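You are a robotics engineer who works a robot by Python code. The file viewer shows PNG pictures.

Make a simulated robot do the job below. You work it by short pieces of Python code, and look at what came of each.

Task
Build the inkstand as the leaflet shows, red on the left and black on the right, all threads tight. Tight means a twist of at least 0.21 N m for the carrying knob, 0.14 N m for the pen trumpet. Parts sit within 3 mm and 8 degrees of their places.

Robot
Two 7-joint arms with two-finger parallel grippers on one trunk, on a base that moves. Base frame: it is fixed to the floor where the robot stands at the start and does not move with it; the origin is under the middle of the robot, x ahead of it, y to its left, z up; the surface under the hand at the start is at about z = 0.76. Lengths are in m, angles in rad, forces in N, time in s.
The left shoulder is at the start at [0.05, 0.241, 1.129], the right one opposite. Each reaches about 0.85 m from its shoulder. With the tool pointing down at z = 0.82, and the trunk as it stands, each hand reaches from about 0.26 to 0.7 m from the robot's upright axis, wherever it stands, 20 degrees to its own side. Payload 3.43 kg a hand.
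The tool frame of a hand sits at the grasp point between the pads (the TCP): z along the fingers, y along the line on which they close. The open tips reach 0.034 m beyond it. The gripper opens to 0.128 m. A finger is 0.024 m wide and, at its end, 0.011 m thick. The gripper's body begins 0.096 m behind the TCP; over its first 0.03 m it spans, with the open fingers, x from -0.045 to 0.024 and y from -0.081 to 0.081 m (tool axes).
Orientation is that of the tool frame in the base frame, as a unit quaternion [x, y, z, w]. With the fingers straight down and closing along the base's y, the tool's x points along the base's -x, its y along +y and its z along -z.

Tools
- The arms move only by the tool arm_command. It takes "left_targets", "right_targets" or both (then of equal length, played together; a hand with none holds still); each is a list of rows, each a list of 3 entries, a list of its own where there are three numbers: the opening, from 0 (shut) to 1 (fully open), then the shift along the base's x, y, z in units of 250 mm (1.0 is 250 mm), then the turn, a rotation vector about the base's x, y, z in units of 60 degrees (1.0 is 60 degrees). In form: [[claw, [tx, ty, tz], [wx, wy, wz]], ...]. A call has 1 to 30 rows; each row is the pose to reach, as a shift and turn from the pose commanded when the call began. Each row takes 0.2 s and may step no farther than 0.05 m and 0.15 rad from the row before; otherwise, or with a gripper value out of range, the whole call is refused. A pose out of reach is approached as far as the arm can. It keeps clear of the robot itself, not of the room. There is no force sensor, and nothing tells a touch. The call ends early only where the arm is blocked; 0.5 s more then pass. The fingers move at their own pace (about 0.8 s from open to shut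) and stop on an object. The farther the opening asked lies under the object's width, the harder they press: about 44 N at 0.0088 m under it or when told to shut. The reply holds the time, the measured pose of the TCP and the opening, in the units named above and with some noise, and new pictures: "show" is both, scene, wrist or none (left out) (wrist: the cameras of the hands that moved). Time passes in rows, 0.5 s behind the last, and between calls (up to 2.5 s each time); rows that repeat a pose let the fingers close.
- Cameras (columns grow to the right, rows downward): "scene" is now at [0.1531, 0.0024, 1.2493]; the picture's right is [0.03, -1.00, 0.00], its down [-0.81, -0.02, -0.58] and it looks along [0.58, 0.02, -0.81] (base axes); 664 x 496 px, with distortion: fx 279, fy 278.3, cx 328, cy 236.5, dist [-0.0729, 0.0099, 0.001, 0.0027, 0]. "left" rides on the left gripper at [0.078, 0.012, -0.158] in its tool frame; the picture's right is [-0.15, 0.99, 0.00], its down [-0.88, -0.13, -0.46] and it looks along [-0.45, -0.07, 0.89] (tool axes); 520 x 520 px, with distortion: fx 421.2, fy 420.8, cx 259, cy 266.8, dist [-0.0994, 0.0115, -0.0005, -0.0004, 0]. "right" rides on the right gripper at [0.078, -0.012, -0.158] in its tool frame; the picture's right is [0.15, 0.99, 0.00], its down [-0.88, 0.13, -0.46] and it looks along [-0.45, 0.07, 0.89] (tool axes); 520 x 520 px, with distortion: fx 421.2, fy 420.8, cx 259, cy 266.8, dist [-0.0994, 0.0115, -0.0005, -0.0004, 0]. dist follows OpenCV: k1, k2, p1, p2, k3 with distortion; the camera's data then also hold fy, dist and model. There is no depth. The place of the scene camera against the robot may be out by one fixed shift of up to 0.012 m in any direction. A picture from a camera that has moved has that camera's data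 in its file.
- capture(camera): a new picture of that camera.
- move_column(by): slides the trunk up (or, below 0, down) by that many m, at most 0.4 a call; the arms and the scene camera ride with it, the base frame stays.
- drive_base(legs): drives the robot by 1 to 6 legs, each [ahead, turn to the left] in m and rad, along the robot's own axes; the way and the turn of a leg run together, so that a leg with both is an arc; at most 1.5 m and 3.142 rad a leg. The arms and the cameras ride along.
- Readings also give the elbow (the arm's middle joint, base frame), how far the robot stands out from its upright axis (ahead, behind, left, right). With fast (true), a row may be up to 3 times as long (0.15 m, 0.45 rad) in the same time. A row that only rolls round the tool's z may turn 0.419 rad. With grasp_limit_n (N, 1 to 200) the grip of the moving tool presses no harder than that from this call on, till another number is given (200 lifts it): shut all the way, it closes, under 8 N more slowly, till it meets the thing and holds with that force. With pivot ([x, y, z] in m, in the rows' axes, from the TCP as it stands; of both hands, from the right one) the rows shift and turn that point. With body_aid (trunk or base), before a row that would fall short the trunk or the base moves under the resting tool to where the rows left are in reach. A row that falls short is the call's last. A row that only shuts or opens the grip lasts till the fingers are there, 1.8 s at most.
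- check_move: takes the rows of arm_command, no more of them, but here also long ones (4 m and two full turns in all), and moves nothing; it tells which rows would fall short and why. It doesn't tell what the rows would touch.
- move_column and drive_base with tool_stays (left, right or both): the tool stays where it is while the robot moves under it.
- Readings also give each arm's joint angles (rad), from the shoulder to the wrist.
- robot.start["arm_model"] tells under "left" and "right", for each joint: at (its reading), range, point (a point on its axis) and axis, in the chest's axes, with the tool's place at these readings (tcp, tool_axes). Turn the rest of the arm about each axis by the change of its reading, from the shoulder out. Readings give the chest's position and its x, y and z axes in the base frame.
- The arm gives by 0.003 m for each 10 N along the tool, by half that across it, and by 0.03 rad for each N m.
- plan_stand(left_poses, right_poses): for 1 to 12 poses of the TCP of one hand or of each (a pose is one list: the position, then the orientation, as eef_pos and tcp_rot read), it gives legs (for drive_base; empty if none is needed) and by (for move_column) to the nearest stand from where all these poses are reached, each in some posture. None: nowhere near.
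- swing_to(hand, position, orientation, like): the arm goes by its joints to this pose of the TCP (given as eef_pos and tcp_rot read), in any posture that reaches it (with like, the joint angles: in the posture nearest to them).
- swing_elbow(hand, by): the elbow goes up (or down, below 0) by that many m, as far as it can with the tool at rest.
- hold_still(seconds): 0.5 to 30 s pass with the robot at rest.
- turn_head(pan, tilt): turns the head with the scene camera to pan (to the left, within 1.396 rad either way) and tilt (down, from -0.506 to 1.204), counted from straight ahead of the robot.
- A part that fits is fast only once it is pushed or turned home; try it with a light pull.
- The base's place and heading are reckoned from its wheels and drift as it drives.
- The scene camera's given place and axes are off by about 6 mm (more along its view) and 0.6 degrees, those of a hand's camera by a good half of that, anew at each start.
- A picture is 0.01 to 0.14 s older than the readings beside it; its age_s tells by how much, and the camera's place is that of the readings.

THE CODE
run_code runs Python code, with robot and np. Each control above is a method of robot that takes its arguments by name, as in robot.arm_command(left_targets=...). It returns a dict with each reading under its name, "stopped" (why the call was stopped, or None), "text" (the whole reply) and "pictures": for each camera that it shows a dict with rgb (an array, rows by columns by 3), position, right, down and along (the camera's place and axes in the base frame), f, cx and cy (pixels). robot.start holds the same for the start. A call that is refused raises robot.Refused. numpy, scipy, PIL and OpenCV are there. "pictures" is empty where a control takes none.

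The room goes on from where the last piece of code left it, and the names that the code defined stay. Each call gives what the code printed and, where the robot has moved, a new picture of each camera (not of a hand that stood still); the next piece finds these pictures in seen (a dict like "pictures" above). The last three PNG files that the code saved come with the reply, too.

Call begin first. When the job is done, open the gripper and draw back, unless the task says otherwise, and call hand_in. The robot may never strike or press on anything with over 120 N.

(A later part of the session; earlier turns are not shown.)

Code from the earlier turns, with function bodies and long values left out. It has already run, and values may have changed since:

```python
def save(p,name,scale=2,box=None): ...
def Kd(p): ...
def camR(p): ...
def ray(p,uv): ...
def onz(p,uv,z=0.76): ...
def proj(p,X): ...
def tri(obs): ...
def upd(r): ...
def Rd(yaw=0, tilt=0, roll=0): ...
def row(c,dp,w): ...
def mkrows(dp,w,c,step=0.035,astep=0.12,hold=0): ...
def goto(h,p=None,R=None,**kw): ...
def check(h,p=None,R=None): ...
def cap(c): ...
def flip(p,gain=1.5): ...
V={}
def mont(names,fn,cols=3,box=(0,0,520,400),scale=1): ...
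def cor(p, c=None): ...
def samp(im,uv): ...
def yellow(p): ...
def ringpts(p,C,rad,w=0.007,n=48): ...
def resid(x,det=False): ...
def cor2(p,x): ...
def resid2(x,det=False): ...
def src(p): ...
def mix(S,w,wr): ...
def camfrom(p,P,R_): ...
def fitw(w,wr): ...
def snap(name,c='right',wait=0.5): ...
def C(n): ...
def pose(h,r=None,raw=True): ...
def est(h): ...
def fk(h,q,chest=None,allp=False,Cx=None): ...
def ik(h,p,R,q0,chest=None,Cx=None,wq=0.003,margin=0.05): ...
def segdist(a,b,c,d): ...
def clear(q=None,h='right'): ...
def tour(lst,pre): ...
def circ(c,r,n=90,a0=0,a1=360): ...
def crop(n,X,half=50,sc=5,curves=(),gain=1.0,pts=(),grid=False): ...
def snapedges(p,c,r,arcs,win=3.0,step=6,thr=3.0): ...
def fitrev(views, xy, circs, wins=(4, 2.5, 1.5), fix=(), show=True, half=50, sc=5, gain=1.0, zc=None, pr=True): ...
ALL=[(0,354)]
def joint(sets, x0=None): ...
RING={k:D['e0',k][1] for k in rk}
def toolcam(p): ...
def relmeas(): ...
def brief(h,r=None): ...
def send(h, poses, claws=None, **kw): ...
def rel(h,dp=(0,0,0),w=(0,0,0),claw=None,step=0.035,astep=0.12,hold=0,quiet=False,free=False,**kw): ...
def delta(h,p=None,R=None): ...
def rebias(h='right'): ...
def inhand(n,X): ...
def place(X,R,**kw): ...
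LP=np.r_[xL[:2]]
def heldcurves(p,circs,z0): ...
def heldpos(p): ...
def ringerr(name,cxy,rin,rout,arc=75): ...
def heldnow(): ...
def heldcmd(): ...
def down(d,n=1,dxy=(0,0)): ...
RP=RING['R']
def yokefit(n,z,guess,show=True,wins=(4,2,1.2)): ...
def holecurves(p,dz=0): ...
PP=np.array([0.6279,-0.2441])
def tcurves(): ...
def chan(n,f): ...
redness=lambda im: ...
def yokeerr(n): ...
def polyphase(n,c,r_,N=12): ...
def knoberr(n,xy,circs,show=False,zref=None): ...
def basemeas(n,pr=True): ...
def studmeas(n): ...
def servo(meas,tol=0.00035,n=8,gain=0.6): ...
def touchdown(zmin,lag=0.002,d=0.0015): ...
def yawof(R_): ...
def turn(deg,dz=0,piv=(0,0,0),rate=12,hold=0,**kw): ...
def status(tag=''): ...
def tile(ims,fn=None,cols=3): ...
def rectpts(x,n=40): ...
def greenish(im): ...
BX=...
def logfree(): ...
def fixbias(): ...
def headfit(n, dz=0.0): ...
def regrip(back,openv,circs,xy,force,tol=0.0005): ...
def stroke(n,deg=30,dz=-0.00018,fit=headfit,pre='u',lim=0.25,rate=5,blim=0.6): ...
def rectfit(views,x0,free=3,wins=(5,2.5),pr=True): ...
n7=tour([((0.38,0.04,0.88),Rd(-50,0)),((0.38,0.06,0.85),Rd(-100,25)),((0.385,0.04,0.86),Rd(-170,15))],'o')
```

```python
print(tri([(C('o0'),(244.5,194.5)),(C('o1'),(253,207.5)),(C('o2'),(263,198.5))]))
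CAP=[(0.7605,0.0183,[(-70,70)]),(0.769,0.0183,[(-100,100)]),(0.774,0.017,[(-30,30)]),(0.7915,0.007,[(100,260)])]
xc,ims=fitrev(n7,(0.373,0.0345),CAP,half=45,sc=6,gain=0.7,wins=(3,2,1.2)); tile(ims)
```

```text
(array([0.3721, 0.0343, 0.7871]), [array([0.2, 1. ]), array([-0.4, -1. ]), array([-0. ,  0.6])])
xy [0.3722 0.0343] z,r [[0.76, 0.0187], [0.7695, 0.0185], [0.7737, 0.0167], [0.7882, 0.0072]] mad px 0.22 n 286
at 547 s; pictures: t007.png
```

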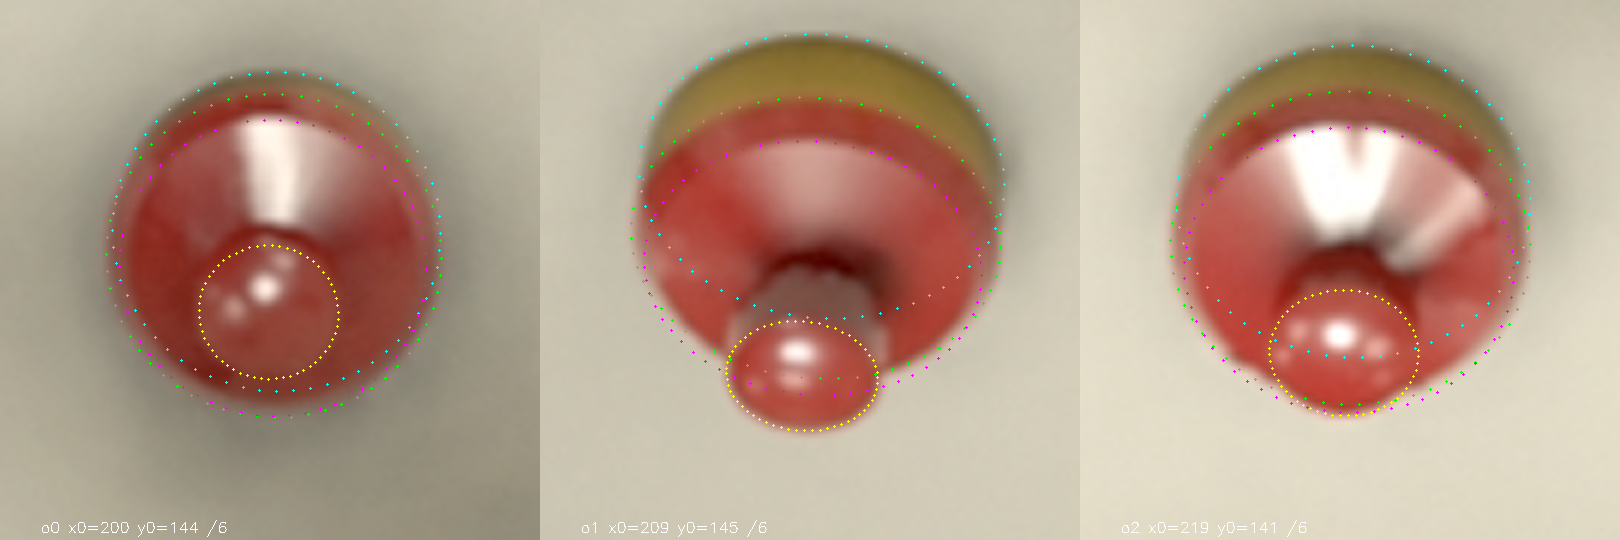

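```python
goto('right',(xc[0]+0.001,xc[1],0.86),Rd(-100,0),claw=0.48)
goto('right',(xc[0]+0.001,xc[1],0.815),Rd(-100,0),step=0.015)
goto('right',(xc[0]+0.001,xc[1],0.7985),Rd(-100,0),step=0.006)
CAPF=[(0.7603,0.0184,[(-60,60)]),(0.7695,0.0184,[(-60,60)]),(0.7737,0.0167,[(-30,30)])]
servo(lambda n:knoberr(n,xc[:2],CAPF)[:2],tol=0.0009,n=3)
rel('right',claw=0.0,hold=2,grasp_limit_n=12)
p=snap('p0')
x2,i1=fitrev(['p0'],xc[:2],CAPF+[(0.7882,0.0072,[(100,260)])],fix=('z','r'),half=55,gain=0.7)
OFF,UP=inhand('p0',(x2[0],x2[1],0.760)); print(OFF,UP)
rel('right',(0,0,0.02),step=0.007); rel('right',(0,0,0.10),step=0.025)
p=snap('p1')
tile(i1+[crop('p1',heldpos(p),55,5,heldcurves(p,CAPF,0.760),gain=0.7)])
```

```text
r t 549.4 [0.3717 0.0343 0.8593] ypr -100.2 0.0 0.1 err mm [-1.5 -0.  -0.7] deg [-0.01 -0.06 -0.18] gap 0.0695 q [1.3, 0.562, -1.754, 2.267, -1.958, 1.475, 0.791] 
r t 551.2 [0.3711 0.0336 0.8143] ypr -100.0 0.1 0.0 err mm [-2.1 -0.7 -0.7] deg [-0.11 -0.02 -0.05] gap 0.0637 q [1.23, 0.548, -1.838, 2.192, -2.072, 1.4, 0.771] 
r t 552.5 [0.3724 0.0342 0.797 ] ypr -100.1 0.1 0.1 err mm [-0.8 -0.1 -1.5] deg [-0.1  -0.06 -0.11] gap 0.0634 q [1.201, 0.543, -1.859, 2.157, -2.11, 1.374, 0.761] 
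  held [0.3722 0.0338 0.7603] target [0.3724 0.0349] err mm [0.24 1.08]
  held [0.3727 0.0354 0.7603] target [0.372  0.0351] err mm [-0.68 -0.32]
r t 557.2 [0.3728 0.0356 0.7977] ypr -100.0 0.0 0.0 err mm [-0.5  0.7 -0.8] deg [-0.04  0.01 -0.03] gap 0.0358 q [1.201, 0.539, -1.857, 2.152, -2.107, 1.372, 0.757] 
xy [0.3725 0.0352] z,r [[0.7603, 0.0184], [0.7695, 0.0184], [0.7737, 0.0167], [0.7882, 0.0072]] mad px 0.45 n 74
[-0.0005  0.      0.0378] [-0.001  -0.0001 -1.    ]
r t 558.7 [0.3724 0.0344 0.8173] ypr -100.1 0.1 -0.0 err mm [-0.9 -0.5 -1.2] deg [-0.06  0.02 -0.09] gap 0.0358 q [1.232, 0.552, -1.826, 2.196, -2.063, 1.407, 0.766] 
r t 560.0 [0.3737 0.0335 0.9185] ypr -100.1 -0.0 0.0 err mm [ 0.4 -1.4  0. ] deg [ 0.03 -0.04 -0.14] gap 0.0358 q [1.414, 0.569, -1.646, 2.327, -1.778, 1.546, 0.81]
at 560 s; pictures: scene, right, t008.png
```

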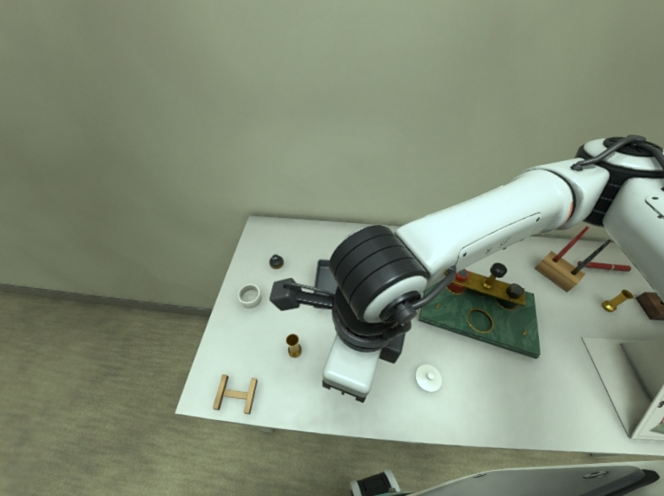

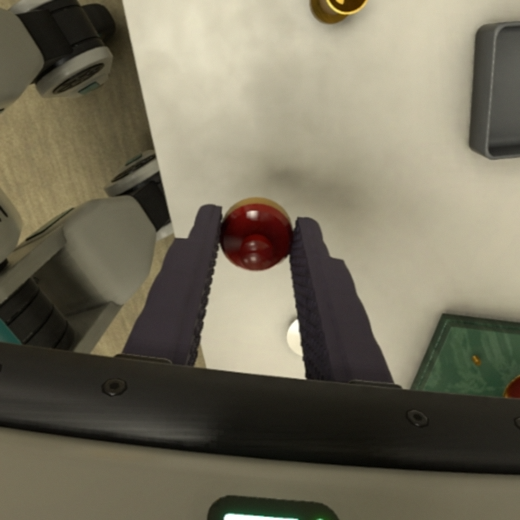

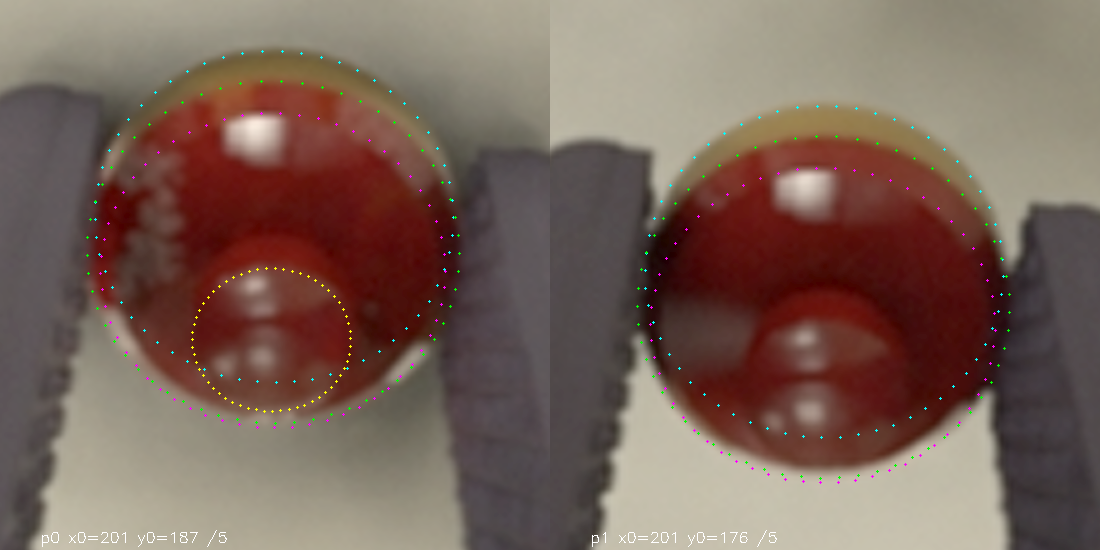

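```python
CAP=[(0.7600,0.0181,[(-70,70)]),(0.769,0.0181,[(-100,100)]),(0.7727,0.0163,[(-30,30),(125,150),(210,235)]),(0.7882,0.0072,[(100,260)])]
xc2,ims=fitrev(n7+['f2','f3'],xc[:2],CAP,half=45,sc=6,gain=0.7,wins=(3,2,1.2))
CAPF=[(xc2[2],xc2[3],[(-60,60)]),(xc2[4],xc2[5],[(-60,60)]),(xc2[6],xc2[7],[(-30,30),(130,150),(210,230)])]
x2,i1=fitrev(['p0'],xc[:2],CAPF,fix=('z','r'),half=45,sc=6,gain=0.7)
OFF,UP=inhand('p0',(x2[0],x2[1],0.760)); print(OFF,UP)
goto('right',(0.52,-0.06,0.94),Rd(-100,0),step=0.03)
place((LP[0],LP[1],0.90),Rd(-100,0),step=0.03)
p=snap('p2'); c_,a_=basemeas('p2'); bb=rectfit(['p2'],BX)
tile(ims[:3]+i1+[crop('p2',(LP[0],LP[1],0.85),90,3,heldcurves(p,CAPF,0.760)+[circ((a_[0],a_[1],0.8262),0.0114)],gain=0.7)])
```

```text
xy [0.3722 0.0344] z,r [[0.7597, 0.0185], [0.7696, 0.0185], [0.7728, 0.0162], [0.7883, 0.0072]] mad px 0.33 n 502
xy [0.3726 0.035 ] z,r [[0.7597, 0.0185], [0.7696, 0.0185], [0.7728, 0.0162]] mad px 0.26 n 61
[-0.0006  0.0002  0.0378] [-0.001  -0.0001 -1.    ]
r t 562.1 [ 0.5196 -0.0628  0.9383] ypr -99.9 0.1 -0.2 err mm [-0.4 -2.8 -1.7] deg [-0.03  0.17  0.06] gap 0.0358 q [1.464, 1.058, -1.576, 2.157, -1.667, 1.518, 0.143] 
r t 563.8 [ 0.6365 -0.1882  0.9346] ypr -99.9 0.0 -0.2 err mm [-2.  -1.7 -3.2] deg [0.02 0.24 0.05] gap 0.0358 q [1.429, 1.293, -1.527, 1.798, -1.627, 1.491, -0.452] 
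cup [ 0.553  -0.2313] red neck [ 0.6397 -0.188 ]
base c [ 0.5927 -0.238 ] ang -10.47  mad 0.10 n 80
at 564 s; pictures: scene, right, t009.png
```

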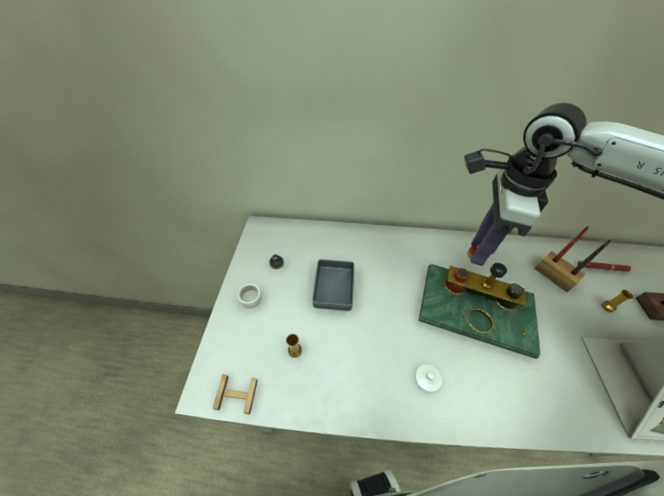

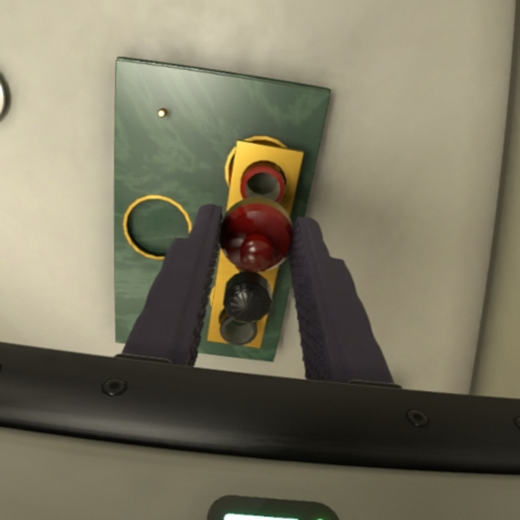

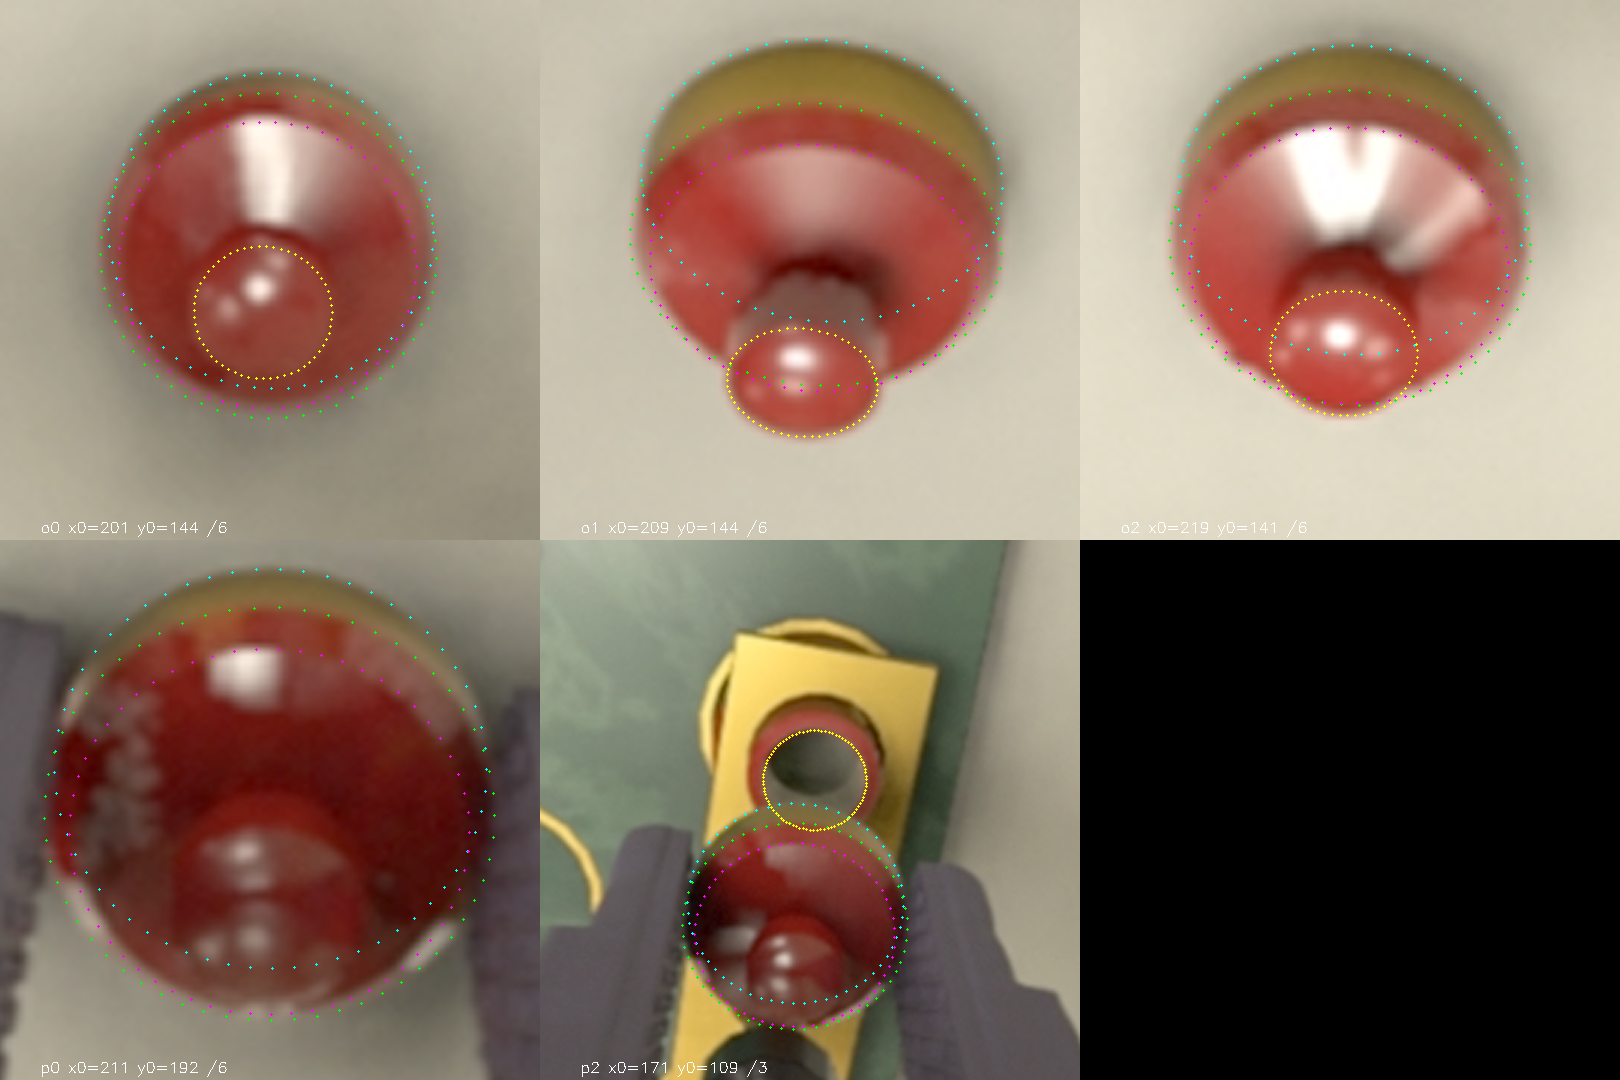

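```python
OFF=np.array([-0.0001,0.0001,0.0378])
def locate(n,rel_cup,rel_c):
    c,_=fitrev([n],RING['cup'],[(0.7812,0.0254,ALL),(0.7812,0.0283,ALL)],fix=('z','r'),wins=(3,2.5,1.2),pr=False,show=False)
    b=rectfit([n],BX,pr=False)
    t1=c[:2]+rel_cup; t2=b[:2]+rel_c
    print('     by ring',t1,'by outline',t2,'ang %.2f'%np.degrees(b[2]))
    return heldpos(V[n]),(t1+t2)/2
place((0.6405,-0.1865,0.8315),Rd(-100,0),step=0.012)
servo(lambda n:locate(n,[0.0865,0.0434],[0.0468,0.0501]),tol=0.0005,n=10)
p=V['tmp']
tile([crop('tmp',heldpos(p),100,5,heldcurves(p,CAPF,0.760)[:1],gain=0.7)])
```

```text
r t 565.8 [ 0.64   -0.187   0.8684] ypr -100.1 0.2 -0.1 err mm [-0.4 -0.7 -0.9] deg [-0.14  0.08 -0.06] gap 0.0358 q [1.431, 1.251, -1.717, 1.74, -1.665, 1.306, -0.452] 
     by ring [ 0.64   -0.1871] by outline [ 0.6398 -0.1875] ang -10.50
  held [ 0.64   -0.1874  0.8309] target [ 0.6399 -0.1873] err mm [-0.14  0.13]
at 566 s; pictures: scene, right, t010.png
```

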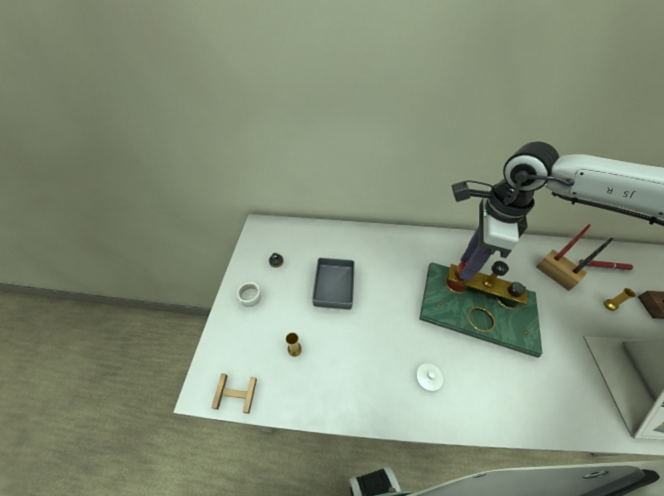

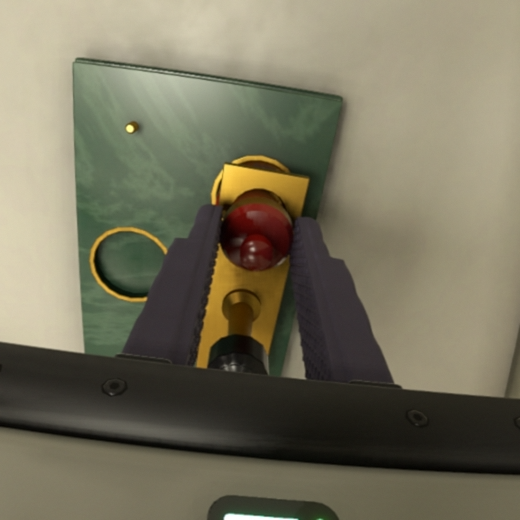

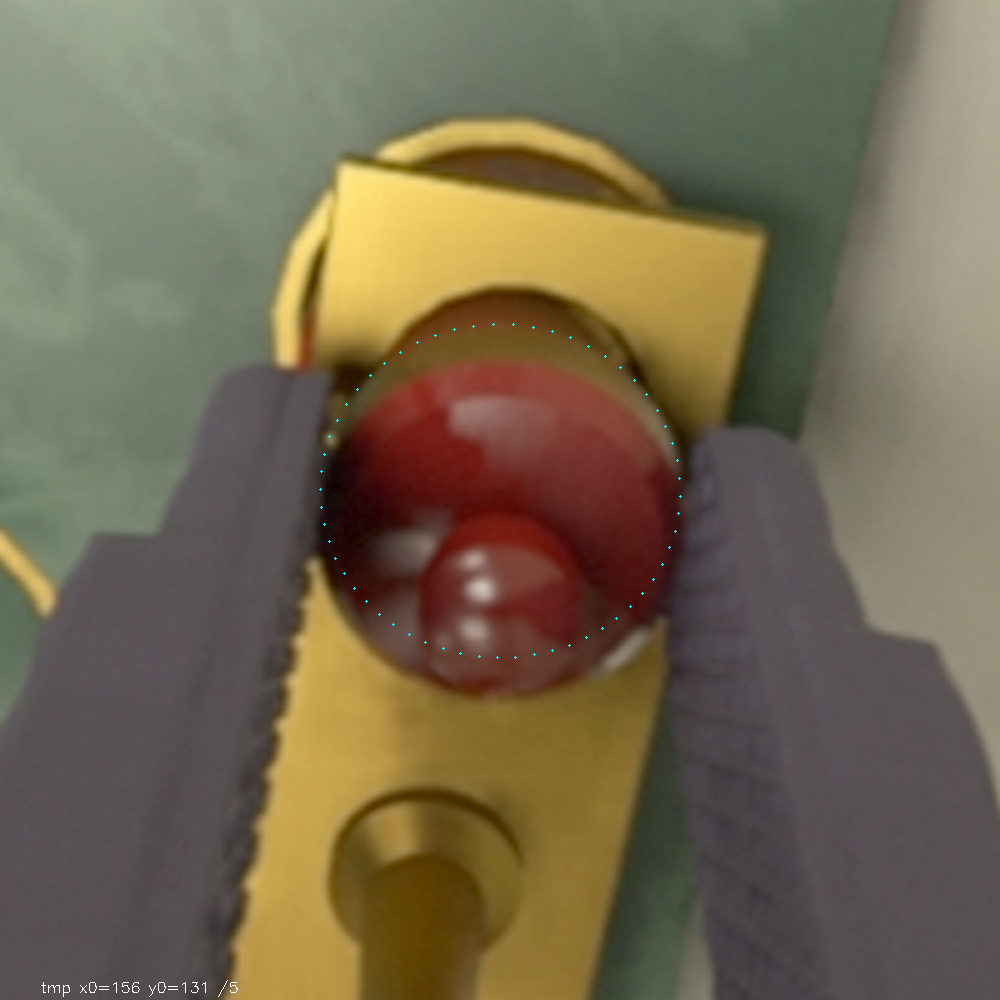

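```python
touchdown(0.811,lag=0.0012,d=0.0015)
p=snap('p3'); print(locate('p3',[0.0865,0.0434],[0.0468,0.0501]))
tile([crop('p3',heldpos(p),100,5,heldcurves(p,CAPF,0.760)[:2],gain=0.7)])
```

```text
held [ 0.6394 -0.1864  0.8302] cmd [ 0.6405 -0.1865  0.83  ] lag mm [-1.1  0.1  0.2] gap 0.0358
  held [ 0.6394 -0.187   0.8285] cmd [ 0.6405 -0.1865  0.8285] lag mm [-1.1 -0.5  0. ] gap 0.0358
  held [ 0.6393 -0.1866  0.8272] cmd [ 0.6405 -0.1865  0.827 ] lag mm [-1.2 -0.1  0.2] gap 0.0358
  held [ 0.6402 -0.1876  0.8256] cmd [ 0.6405 -0.1865  0.8255] lag mm [-0.3 -1.1  0.1] gap 0.0358
  held [ 0.6392 -0.1873  0.8238] cmd [ 0.6405 -0.1865  0.824 ] lag mm [-1.3 -0.8 -0.2] gap 0.0358
  held [ 0.6396 -0.1867  0.8224] cmd [ 0.6405 -0.1865  0.8225] lag mm [-0.9 -0.2 -0.1] gap 0.0358
  held [ 0.6397 -0.1873  0.8206] cmd [ 0.6405 -0.1865  0.821 ] lag mm [-0.8 -0.8 -0.4] gap 0.0358
  held [ 0.6397 -0.1864  0.8196] cmd [ 0.6405 -0.1865  0.8195] lag mm [-0.8  0.1  0.1] gap 0.0358
  held [ 0.6403 -0.1857  0.8187] cmd [ 0.6405 -0.1865  0.818 ] lag mm [-0.2  0.8  0.7] gap 0.0358
  held [ 0.6404 -0.186   0.8187] cmd [ 0.6405 -0.1865  0.8165] lag mm [-0.1  0.5  2.2] gap 0.0359
     by ring [ 0.6406 -0.1865] by outline [ 0.6403 -0.1876] ang -10.48
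(array([ 0.6405, -0.1858,  0.8191]), array([ 0.6405, -0.1871]))
at 572 s; pictures: scene, right, t011.png
```

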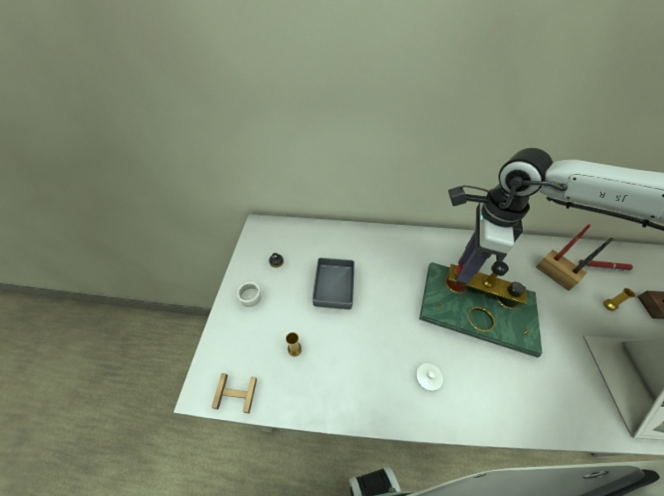

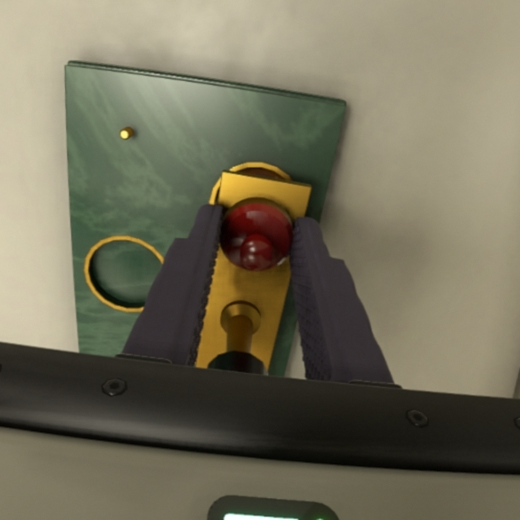

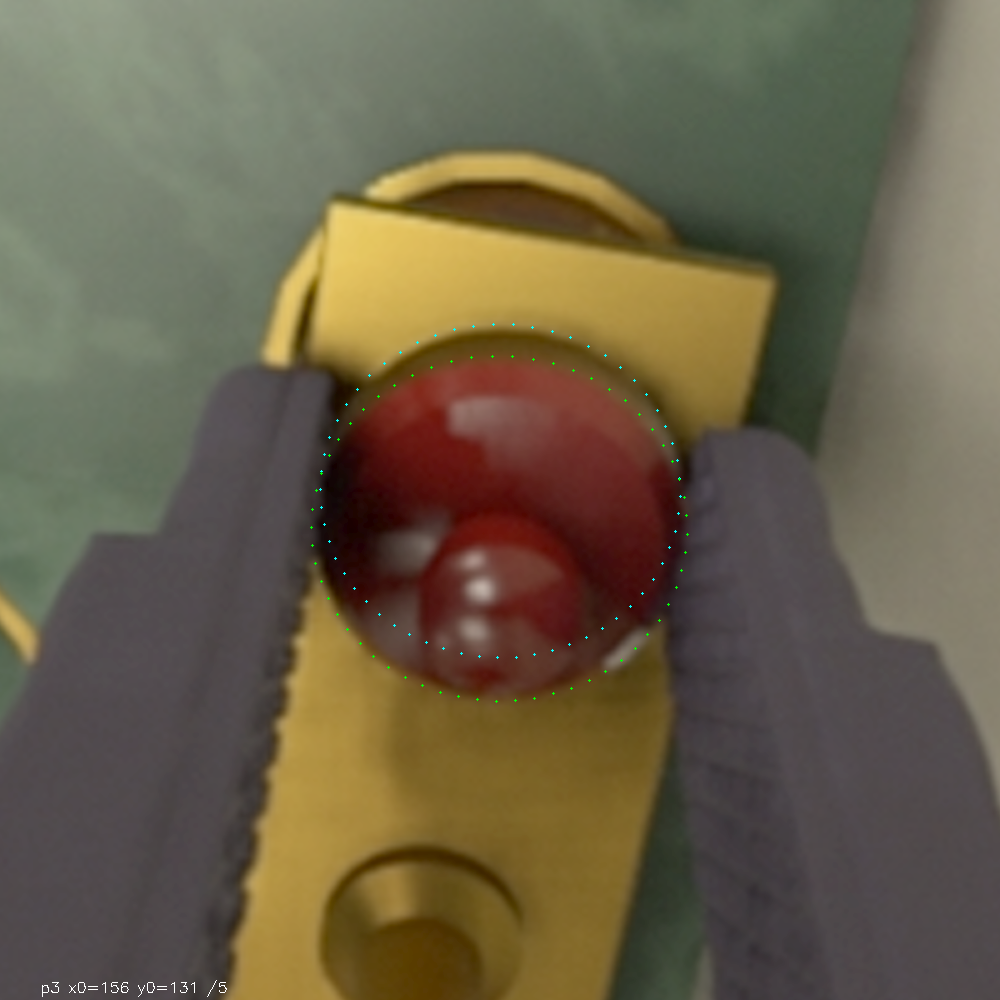

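```python
down(0.001,2)
down(-0.002,4)
down(0.002,3)
p=snap('p3')
tile([crop('p3',heldpos(p),70,5,heldcurves(p,CAPF,0.760)[:2],gain=0.7)])
```

```text
held [ 0.6403 -0.1858  0.8186] cmd [ 0.6405 -0.1865  0.8155] lag mm [-0.2  0.7  3.1] gap 0.0359
  held [ 0.6399 -0.1868  0.819 ] cmd [ 0.6405 -0.1865  0.8145] lag mm [-0.6 -0.3  4.5] gap 0.0358
  held [ 0.6391 -0.1862  0.8184] cmd [ 0.6405 -0.1865  0.8165] lag mm [-1.4  0.3  1.9] gap 0.0358
  held [ 0.6389 -0.1867  0.8187] cmd [ 0.6405 -0.1865  0.8185] lag mm [-1.6 -0.2  0.2] gap 0.0358
  held [ 0.6397 -0.1869  0.8185] cmd [ 0.6405 -0.1865  0.8205] lag mm [-0.8 -0.4 -2. ] gap 0.0357
  held [ 0.64   -0.1869  0.8215] cmd [ 0.6405 -0.1865  0.8225] lag mm [-0.5 -0.4 -1. ] gap 0.0357
  held [ 0.6416 -0.1866  0.8205] cmd [ 0.6405 -0.1865  0.8205] lag mm [ 1.1 -0.1  0. ] gap 0.0357
  held [ 0.64   -0.187   0.8178] cmd [ 0.6405 -0.1865  0.8185] lag mm [-0.5 -0.5 -0.7] gap 0.0357
  held [ 0.6401 -0.1861  0.8183] cmd [ 0.6405 -0.1865  0.8165] lag mm [-0.4  0.4  1.8] gap 0.0357
at 577 s; pictures: scene, t012.png
```

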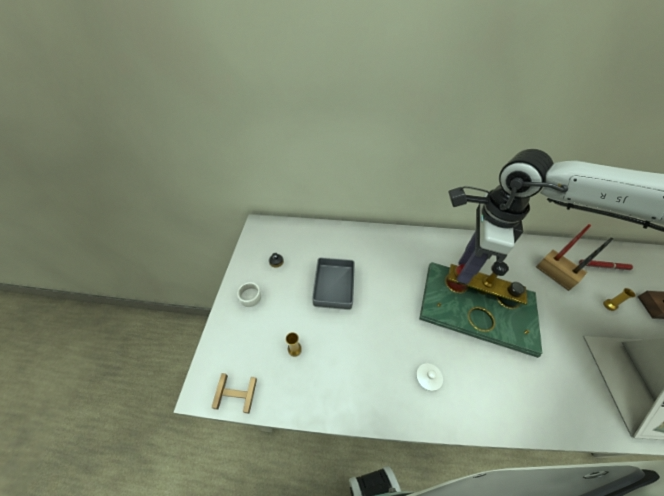

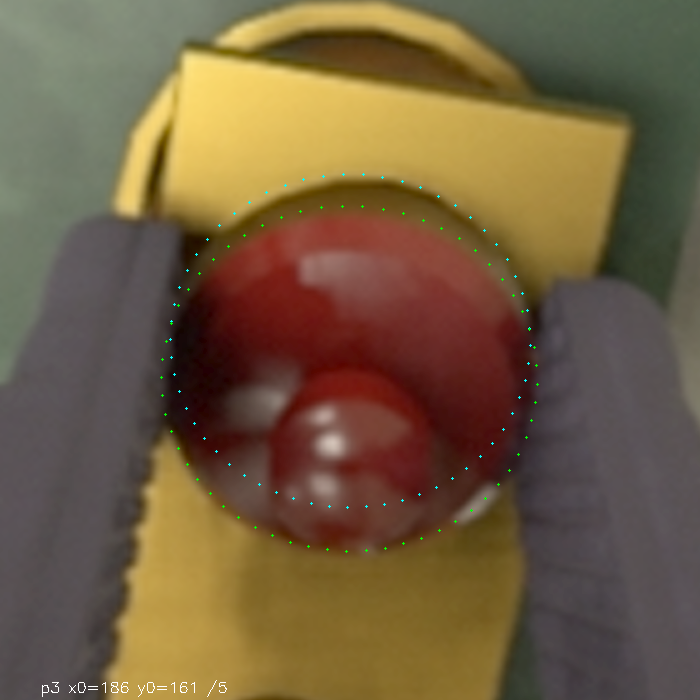

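```python
down(0.002,1); down(-0.003,1)
rel('right',claw=0.5,hold=3,quiet=True)
rel('right',(0,0,0.02),step=0.007,quiet=True); rel('right',(0,0,0.08),step=0.02)
snap('p4')
goto('right',(0.58,0.0,0.95),Rd(-40,5))
print(tri([(C('f4'),(238,260)),(C('f5'),(344,239))]))
check('right',(0.60,0.24,0.87),Rd(40,15))
check('right',(0.63,0.25,0.80),Rd(40,15))
check('right',(0.63,0.25,0.80),Rd(-60,0))
```

```text
held [ 0.6405 -0.1855  0.8183] cmd [ 0.6405 -0.1865  0.8145] lag mm [-0.   1.   3.8] gap 0.0358
  held [ 0.6402 -0.186   0.8182] cmd [ 0.6405 -0.1865  0.8175] lag mm [-0.3  0.5  0.7] gap 0.0358
r t 581.9 [ 0.6401 -0.1871  0.9553] ypr -100.1 0.1 0.1 err mm [-0.3 -0.7 -0. ] deg [-0.14 -0.05 -0.12] gap 0.0638 q [1.552, 1.295, -1.588, 1.796, -1.585, 1.538, -0.454] 
r t 584.6 [0.5786 0.0002 0.9508] ypr -39.9 5.1 -0.4 err mm [-1.4  0.2  0.8] deg [-0.36  0.14  0.09] gap 0.0638 q [1.531, 0.784, -1.597, 1.854, -1.681, 1.585, -0.934] 
(array([0.6308, 0.2516, 0.7684]), [array([ 0.9, -0.7]), array([0.2, 1.3])])
every row is in reach
every row is in reach
right hand would fall short: row 8 (row 8: the arm is stretched; short by 0.017 m and 0.017 rad; the last pose is in reach with the trunk moved by -0.1 m; with body_aid the robot looks for a place from which the rows are in reach)
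at 585 s; pictures: scene, right
```

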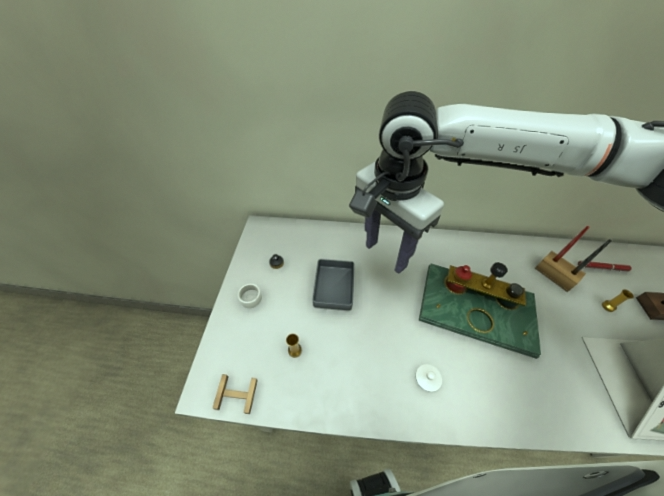

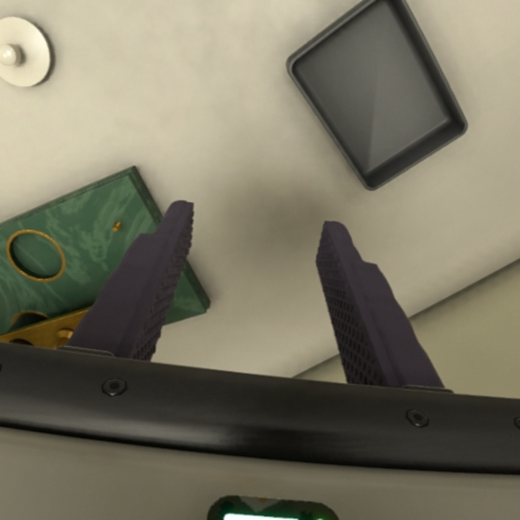

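```python
check('right',(0.625,0.245,0.80),Rd(45,10))
goto('right',(0.59,0.20,0.90),Rd(30,10))
goto('right',(0.625,0.246,0.85),Rd(45,10),claw=0.48,step=0.02)
snap('q0')
x1,i1=fitrev(['q0','f4','f5'],(0.631,0.2516),CAPF,fix=('z','r'),half=55,gain=0.6,wins=(4,2.5,1.5))
tile(i1)
```

```text
every row is in reach
r t 587.3 [0.5872 0.1976 0.9005] ypr 29.9 10.0 -0.3 err mm [-2.8 -2.4  0.5] deg [-0.24 -0.13 -0.1 ] gap 0.0638 q [1.464, 0.241, -1.663, 1.342, -1.801, 1.349, -2.086] 
r t 589.1 [0.6238 0.2441 0.8484] ypr 44.9 9.8 -0.2 err mm [-1.2 -1.9 -1.6] deg [-0.27  0.06 -0.1 ] gap 0.0666 q [1.367, 0.04, -1.665, 0.887, -1.759, 1.218, -2.595] 
xy [0.6322 0.2518] z,r [[0.7597, 0.0185], [0.7696, 0.0185], [0.7728, 0.0162]] mad px 0.26 n 180
at 590 s; pictures: scene, right, t013.png
```

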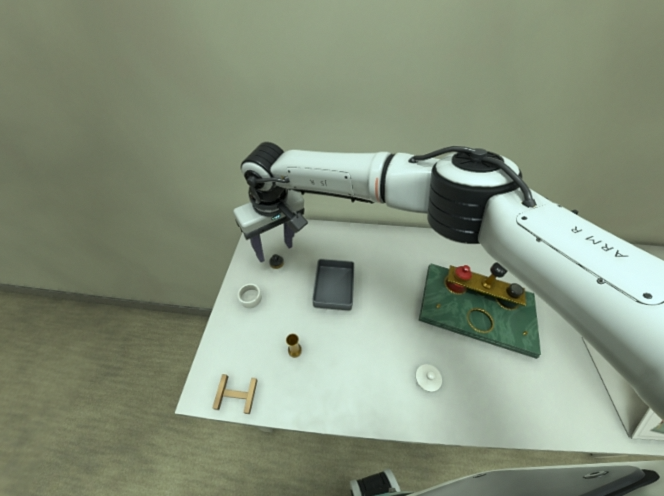

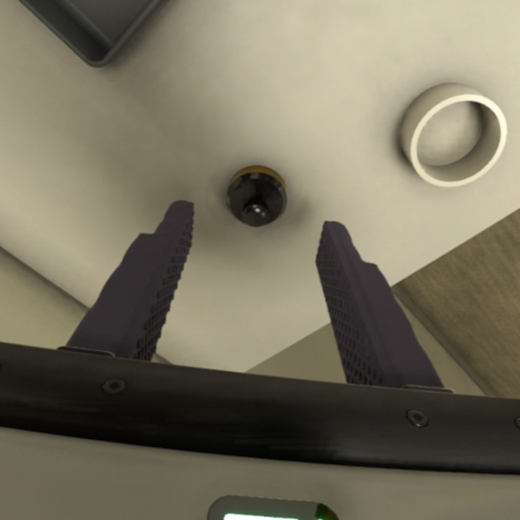

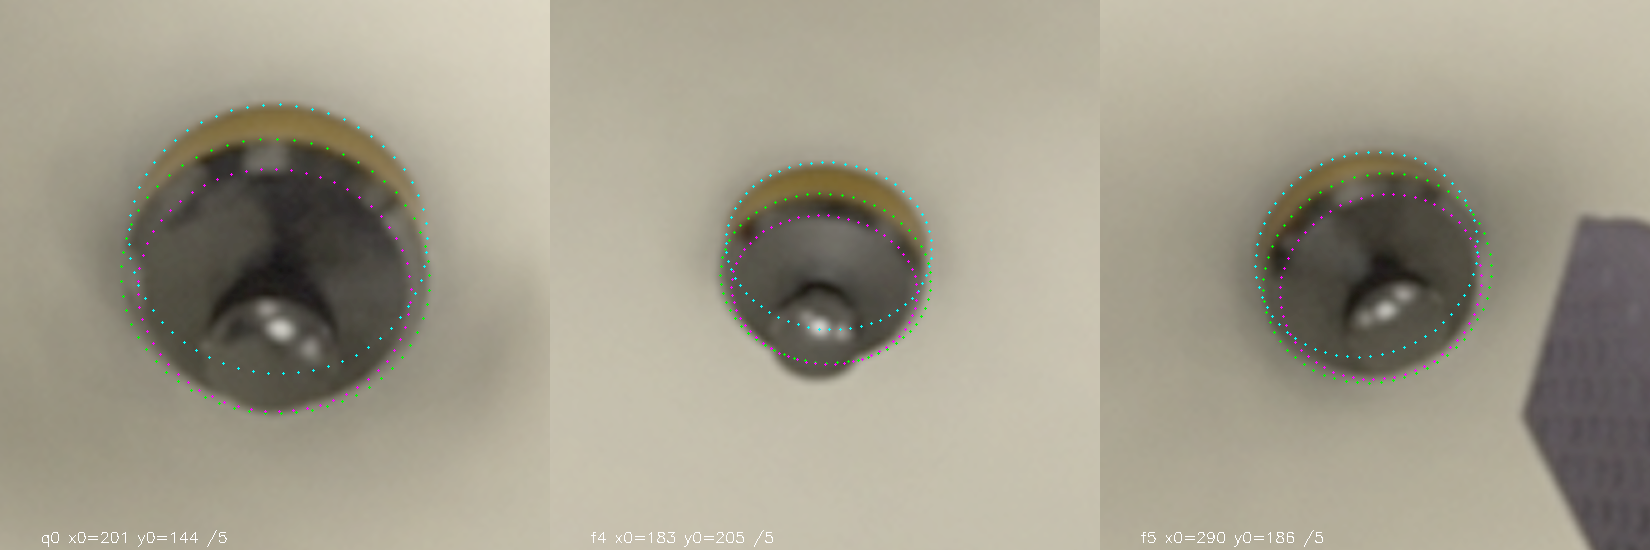

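```python
goto('right',(0.6295,0.2493,0.815),step=0.012)
goto('right',(0.6295,0.2493,0.7992),step=0.006)
servo(lambda n:knoberr(n,x1[:2],CAPF,zref=0.767)[:2],tol=0.0009,n=4)
print(est('right')[0])
rel('right',claw=0.0,hold=2,grasp_limit_n=12)
p=snap('q1')
x2,i1=fitrev(['q1'],x1[:2],CAPF,fix=('z','r'),half=55,gain=0.6)
OFF,UP=inhand('q1',(x2[0],x2[1],0.760)); print(OFF,UP)
rel('right',(0,0,0.02),step=0.007); rel('right',(-0.02,-0.02,0.10),step=0.025)
p=snap('q2')
tile(i1+[crop('q2',heldpos(p),55,5,heldcurves(p,CAPF,0.760),gain=0.6)])
for n in ['y15','y14','w24','n4','x0']:
    bb=rectfit([n],BX); xb_,ims=fitrev([n],RP+[-0.0005,0],[(0.8262,0.0114,[(-70,70)]),(0.8255,0.0147,[(100,260)])],fix=('z','r'),half=50,gain=0.6,wins=(2.5,1.5)); print('  ',n,xb_[:2]-bb[:2]); i1+=ims
tile(i1[1:])
```

```text
r t 590.8 [0.6297 0.2491 0.8146] ypr 45.0 10.0 -0.2 err mm [ 0.2 -0.2 -0.4] deg [-0.15 -0.08 -0.  ] gap 0.0624 q [1.306, -0.023, -1.677, 0.742, -1.766, 1.155, -2.665] 
r t 591.9 [0.6288 0.2487 0.7977] ypr 45.1 9.9 -0.2 err mm [-0.7 -0.6 -1.5] deg [-0.18 -0.1   0.02] gap 0.0624 q [1.276, -0.045, -1.684, 0.693, -1.772, 1.127, -2.686] 
  held [0.6325 0.2524 0.767 ] target [0.6315 0.2521] err mm [-1.04 -0.33]
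  held [0.6317 0.2523 0.767 ] target [0.6314 0.2523] err mm [-0.26  0.02]
[0.6276 0.2484 0.7984]
r t 596.1 [0.6271 0.2482 0.7977] ypr 45.1 9.8 -0.3 err mm [-1.7 -0.9 -1.5] deg [-0.3  -0.08  0.  ] gap 0.0364 q [1.276, -0.042, -1.686, 0.702, -1.773, 1.129, -2.679] 
xy [0.6309 0.252 ] z,r [[0.7597, 0.0185], [0.7696, 0.0185], [0.7728, 0.0162]] mad px 0.21 n 60
[0.0015 0.0003 0.038 ] [-0.1714 -0.0044 -0.9852]
r t 597.7 [0.6279 0.2484 0.8178] ypr 45.0 10.0 -0.3 err mm [-1.  -0.7 -1.4] deg [-0.21 -0.21 -0.04] gap 0.0364 q [1.314, -0.014, -1.679, 0.766, -1.768, 1.162, -2.649] 
r t 599.2 [0.6067 0.2298 0.9197] ypr 45.1 10.0 -0.3 err mm [-2.2  0.6  0.5] deg [-0.21 -0.15  0.04] gap 0.0364 q [1.491, 0.155, -1.634, 1.15, -1.724, 1.335, -2.47] 
base c [ 0.593  -0.2379] ang -10.54  mad 0.10 n 87
xy [ 0.6172 -0.301 ] z,r [[0.8262, 0.0114], [0.8255, 0.0147]] mad px 0.11 n 50
   y15 [ 0.0242 -0.0631]
base c [ 0.5933 -0.2374] ang -10.51  mad 0.11 n 86
xy [ 0.6176 -0.301 ] z,r [[0.8262, 0.0114], [0.8255, 0.0147]] mad px 0.13 n 51
   y14 [ 0.0243 -0.0636]
base c [ 0.5937 -0.2376] ang -10.46  mad 0.10 n 74
xy [ 0.6192 -0.301 ] z,r [[0.8262, 0.0114], [0.8255, 0.0147]] mad px 0.36 n 48
   w24 [ 0.0255 -0.0634]
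base c [ 0.5919 -0.2377] ang -10.26  mad 0.31 n 93
xy [ 0.6155 -0.3016] z,r [[0.8262, 0.0114], [0.8255, 0.0147]] mad px 0.48 n 48
   n4 [ 0.0237 -0.0639]
base c [ 0.5931 -0.2378] ang -10.42  mad 0.14 n 63
xy [ 0.617  -0.3014] z,r [[0.8262, 0.0114], [0.8255, 0.0147]] mad px 0.72 n 33
   x0 [ 0.0239 -0.0637]
at 600 s; pictures: scene, right, t014.png, t015.png
```

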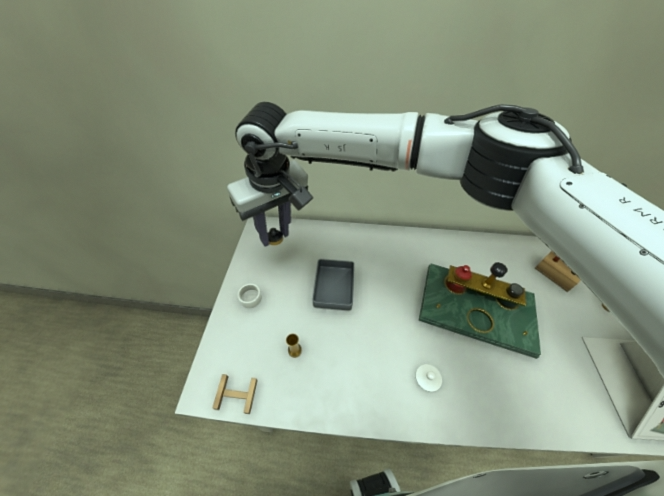

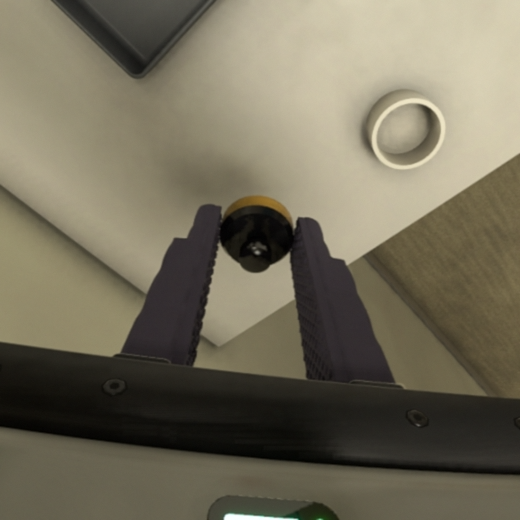

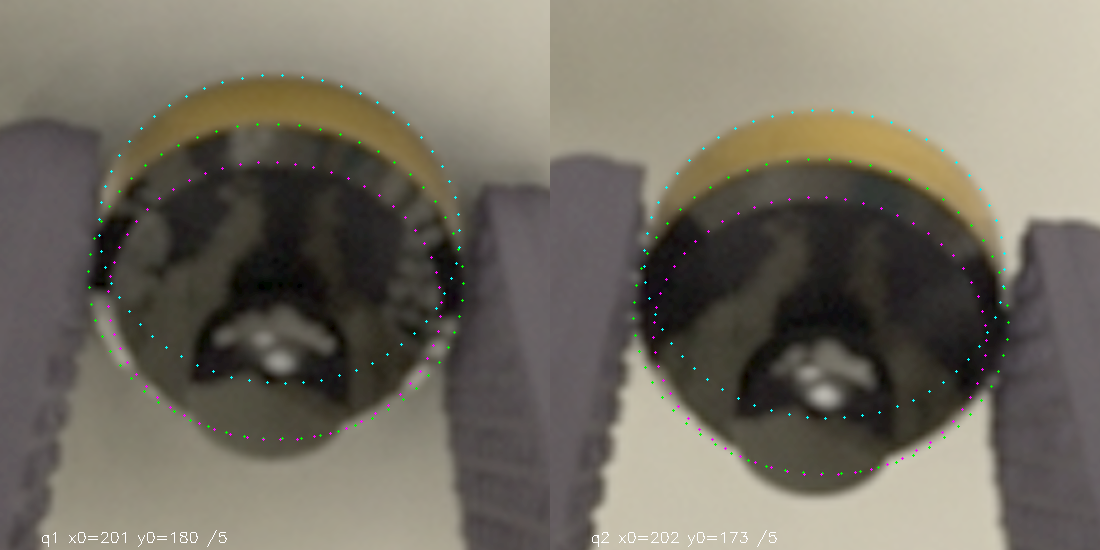

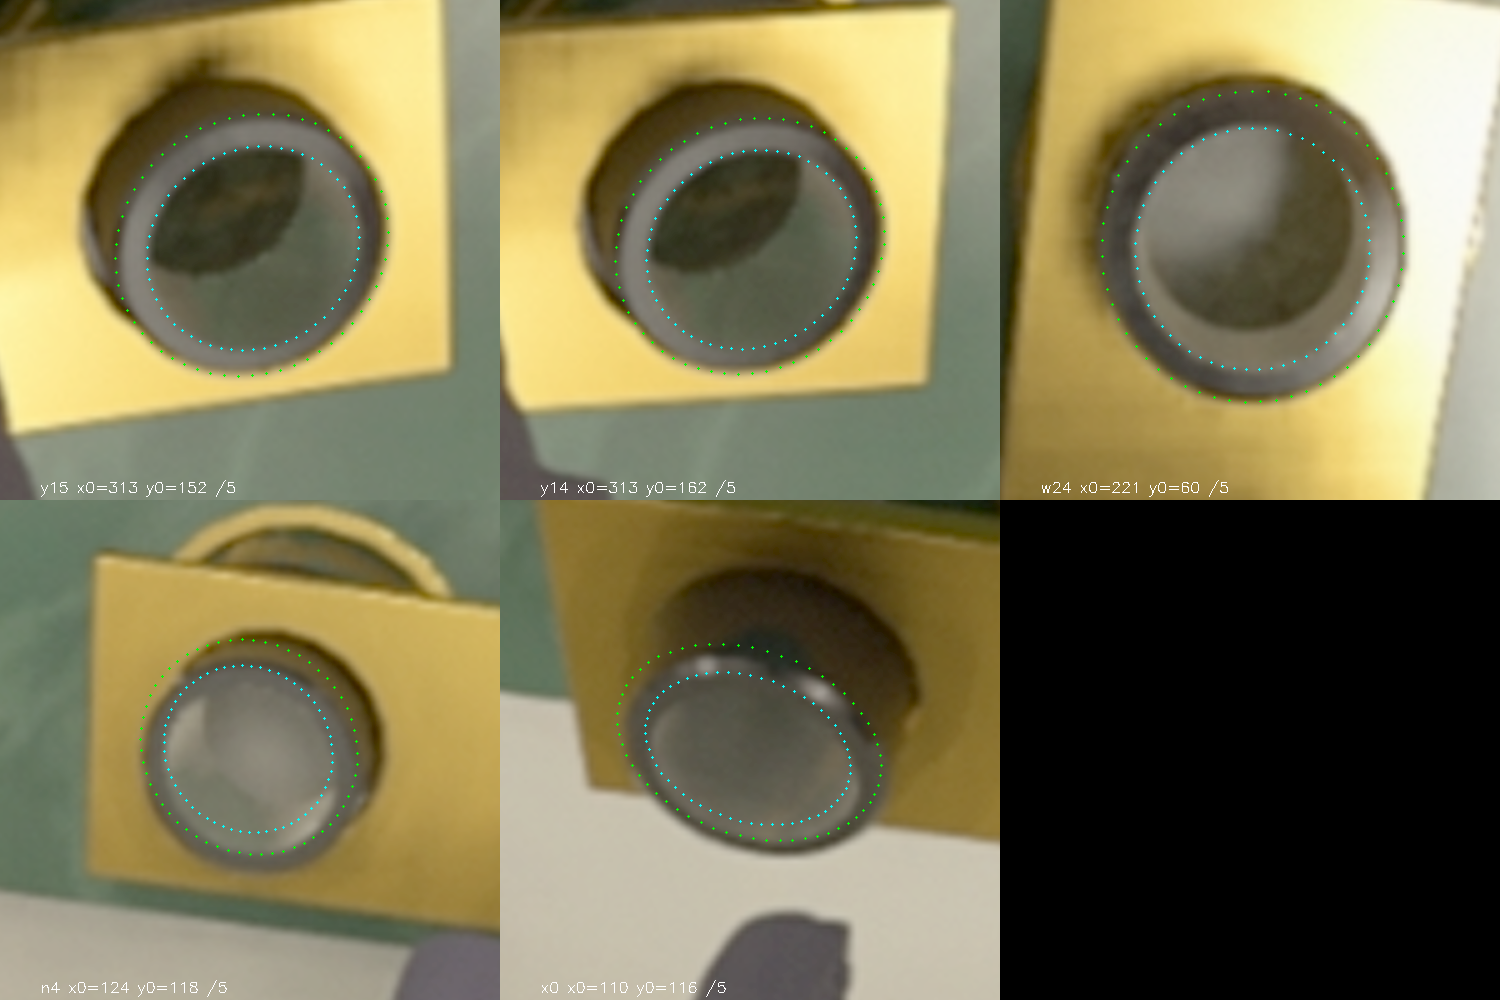

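```python
goto('right',(0.57,0.05,0.96),Rd(-50,10),step=0.03)
goto('right',(0.60,-0.15,0.97),Rd(-160,10),step=0.03)
print(clear())
check('right',(0.615,-0.25,0.97),Rd(80,10))
goto('right',(0.615,-0.25,0.97),Rd(80,10),step=0.03); print(clear())
place((0.618,-0.301,0.915),Rd(80,10),step=0.02); print(clear())
p=snap('q3'); bb=rectfit(['q3'],BX)
xb_,ims=fitrev(['q3'],(0.618,-0.301),[(0.827,0.0114,[(-70,70)])],fix=('z','r'),half=50,gain=0.6,wins=(2.5,1.5)); print(xb_[:2]-bb[:2]); tile(ims)
```

```text
r t 603.1 [0.5684 0.0488 0.9584] ypr -49.9 9.8 -0.3 err mm [-1.6 -1.2 -1.6] deg [-0.09  0.34 -0.  ] gap 0.0364 q [1.546, 0.576, -1.597, 1.751, -1.698, 1.676, -0.658] 
r t 606.8 [ 0.5983 -0.1506  0.9688] ypr -160.3 9.8 -0.2 err mm [-1.7 -0.6 -1.2] deg [ 0.23 -0.17 -0.36] gap 0.0364 q [1.477, 1.169, -1.478, 1.787, -1.491, 1.712, 0.721] 
([np.float64(0.183), np.float64(0.183), np.float64(0.326)], array([ 0.4709, -0.3894,  1.1979]))
every row is in reach
r t 610.7 [ 0.6135 -0.2504  0.9701] ypr 79.7 10.1 -0.3 err mm [-1.5 -0.4  0.1] deg [ 0.02 -0.27 -0.31] gap 0.0364 q [1.358, 1.607, -1.388, 1.892, -1.466, 1.4, 2.464] 
([np.float64(0.224), np.float64(0.189), np.float64(0.223)], array([ 0.3669, -0.4747,  1.2109]))
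r t 611.7 [ 0.6153 -0.307   0.9504] ypr 79.8 10.1 -0.3 err mm [-2.1 -0.9 -2.2] deg [ 0.02 -0.26 -0.21] gap 0.0364 q [1.306, 1.698, -1.419, 1.803, -1.431, 1.337, 2.271] 
([np.float64(0.245), np.float64(0.175), np.float64(0.176)], array([ 0.3423, -0.4856,  1.2173]))
base c [ 0.5918 -0.2388] ang -10.27  mad 0.14 n 61
xy [ 0.6163 -0.3013] z,r [[0.827, 0.0114]] mad px 0.14 n 22
[ 0.0245 -0.0625]
at 612 s; pictures: scene, right, t016.png
```

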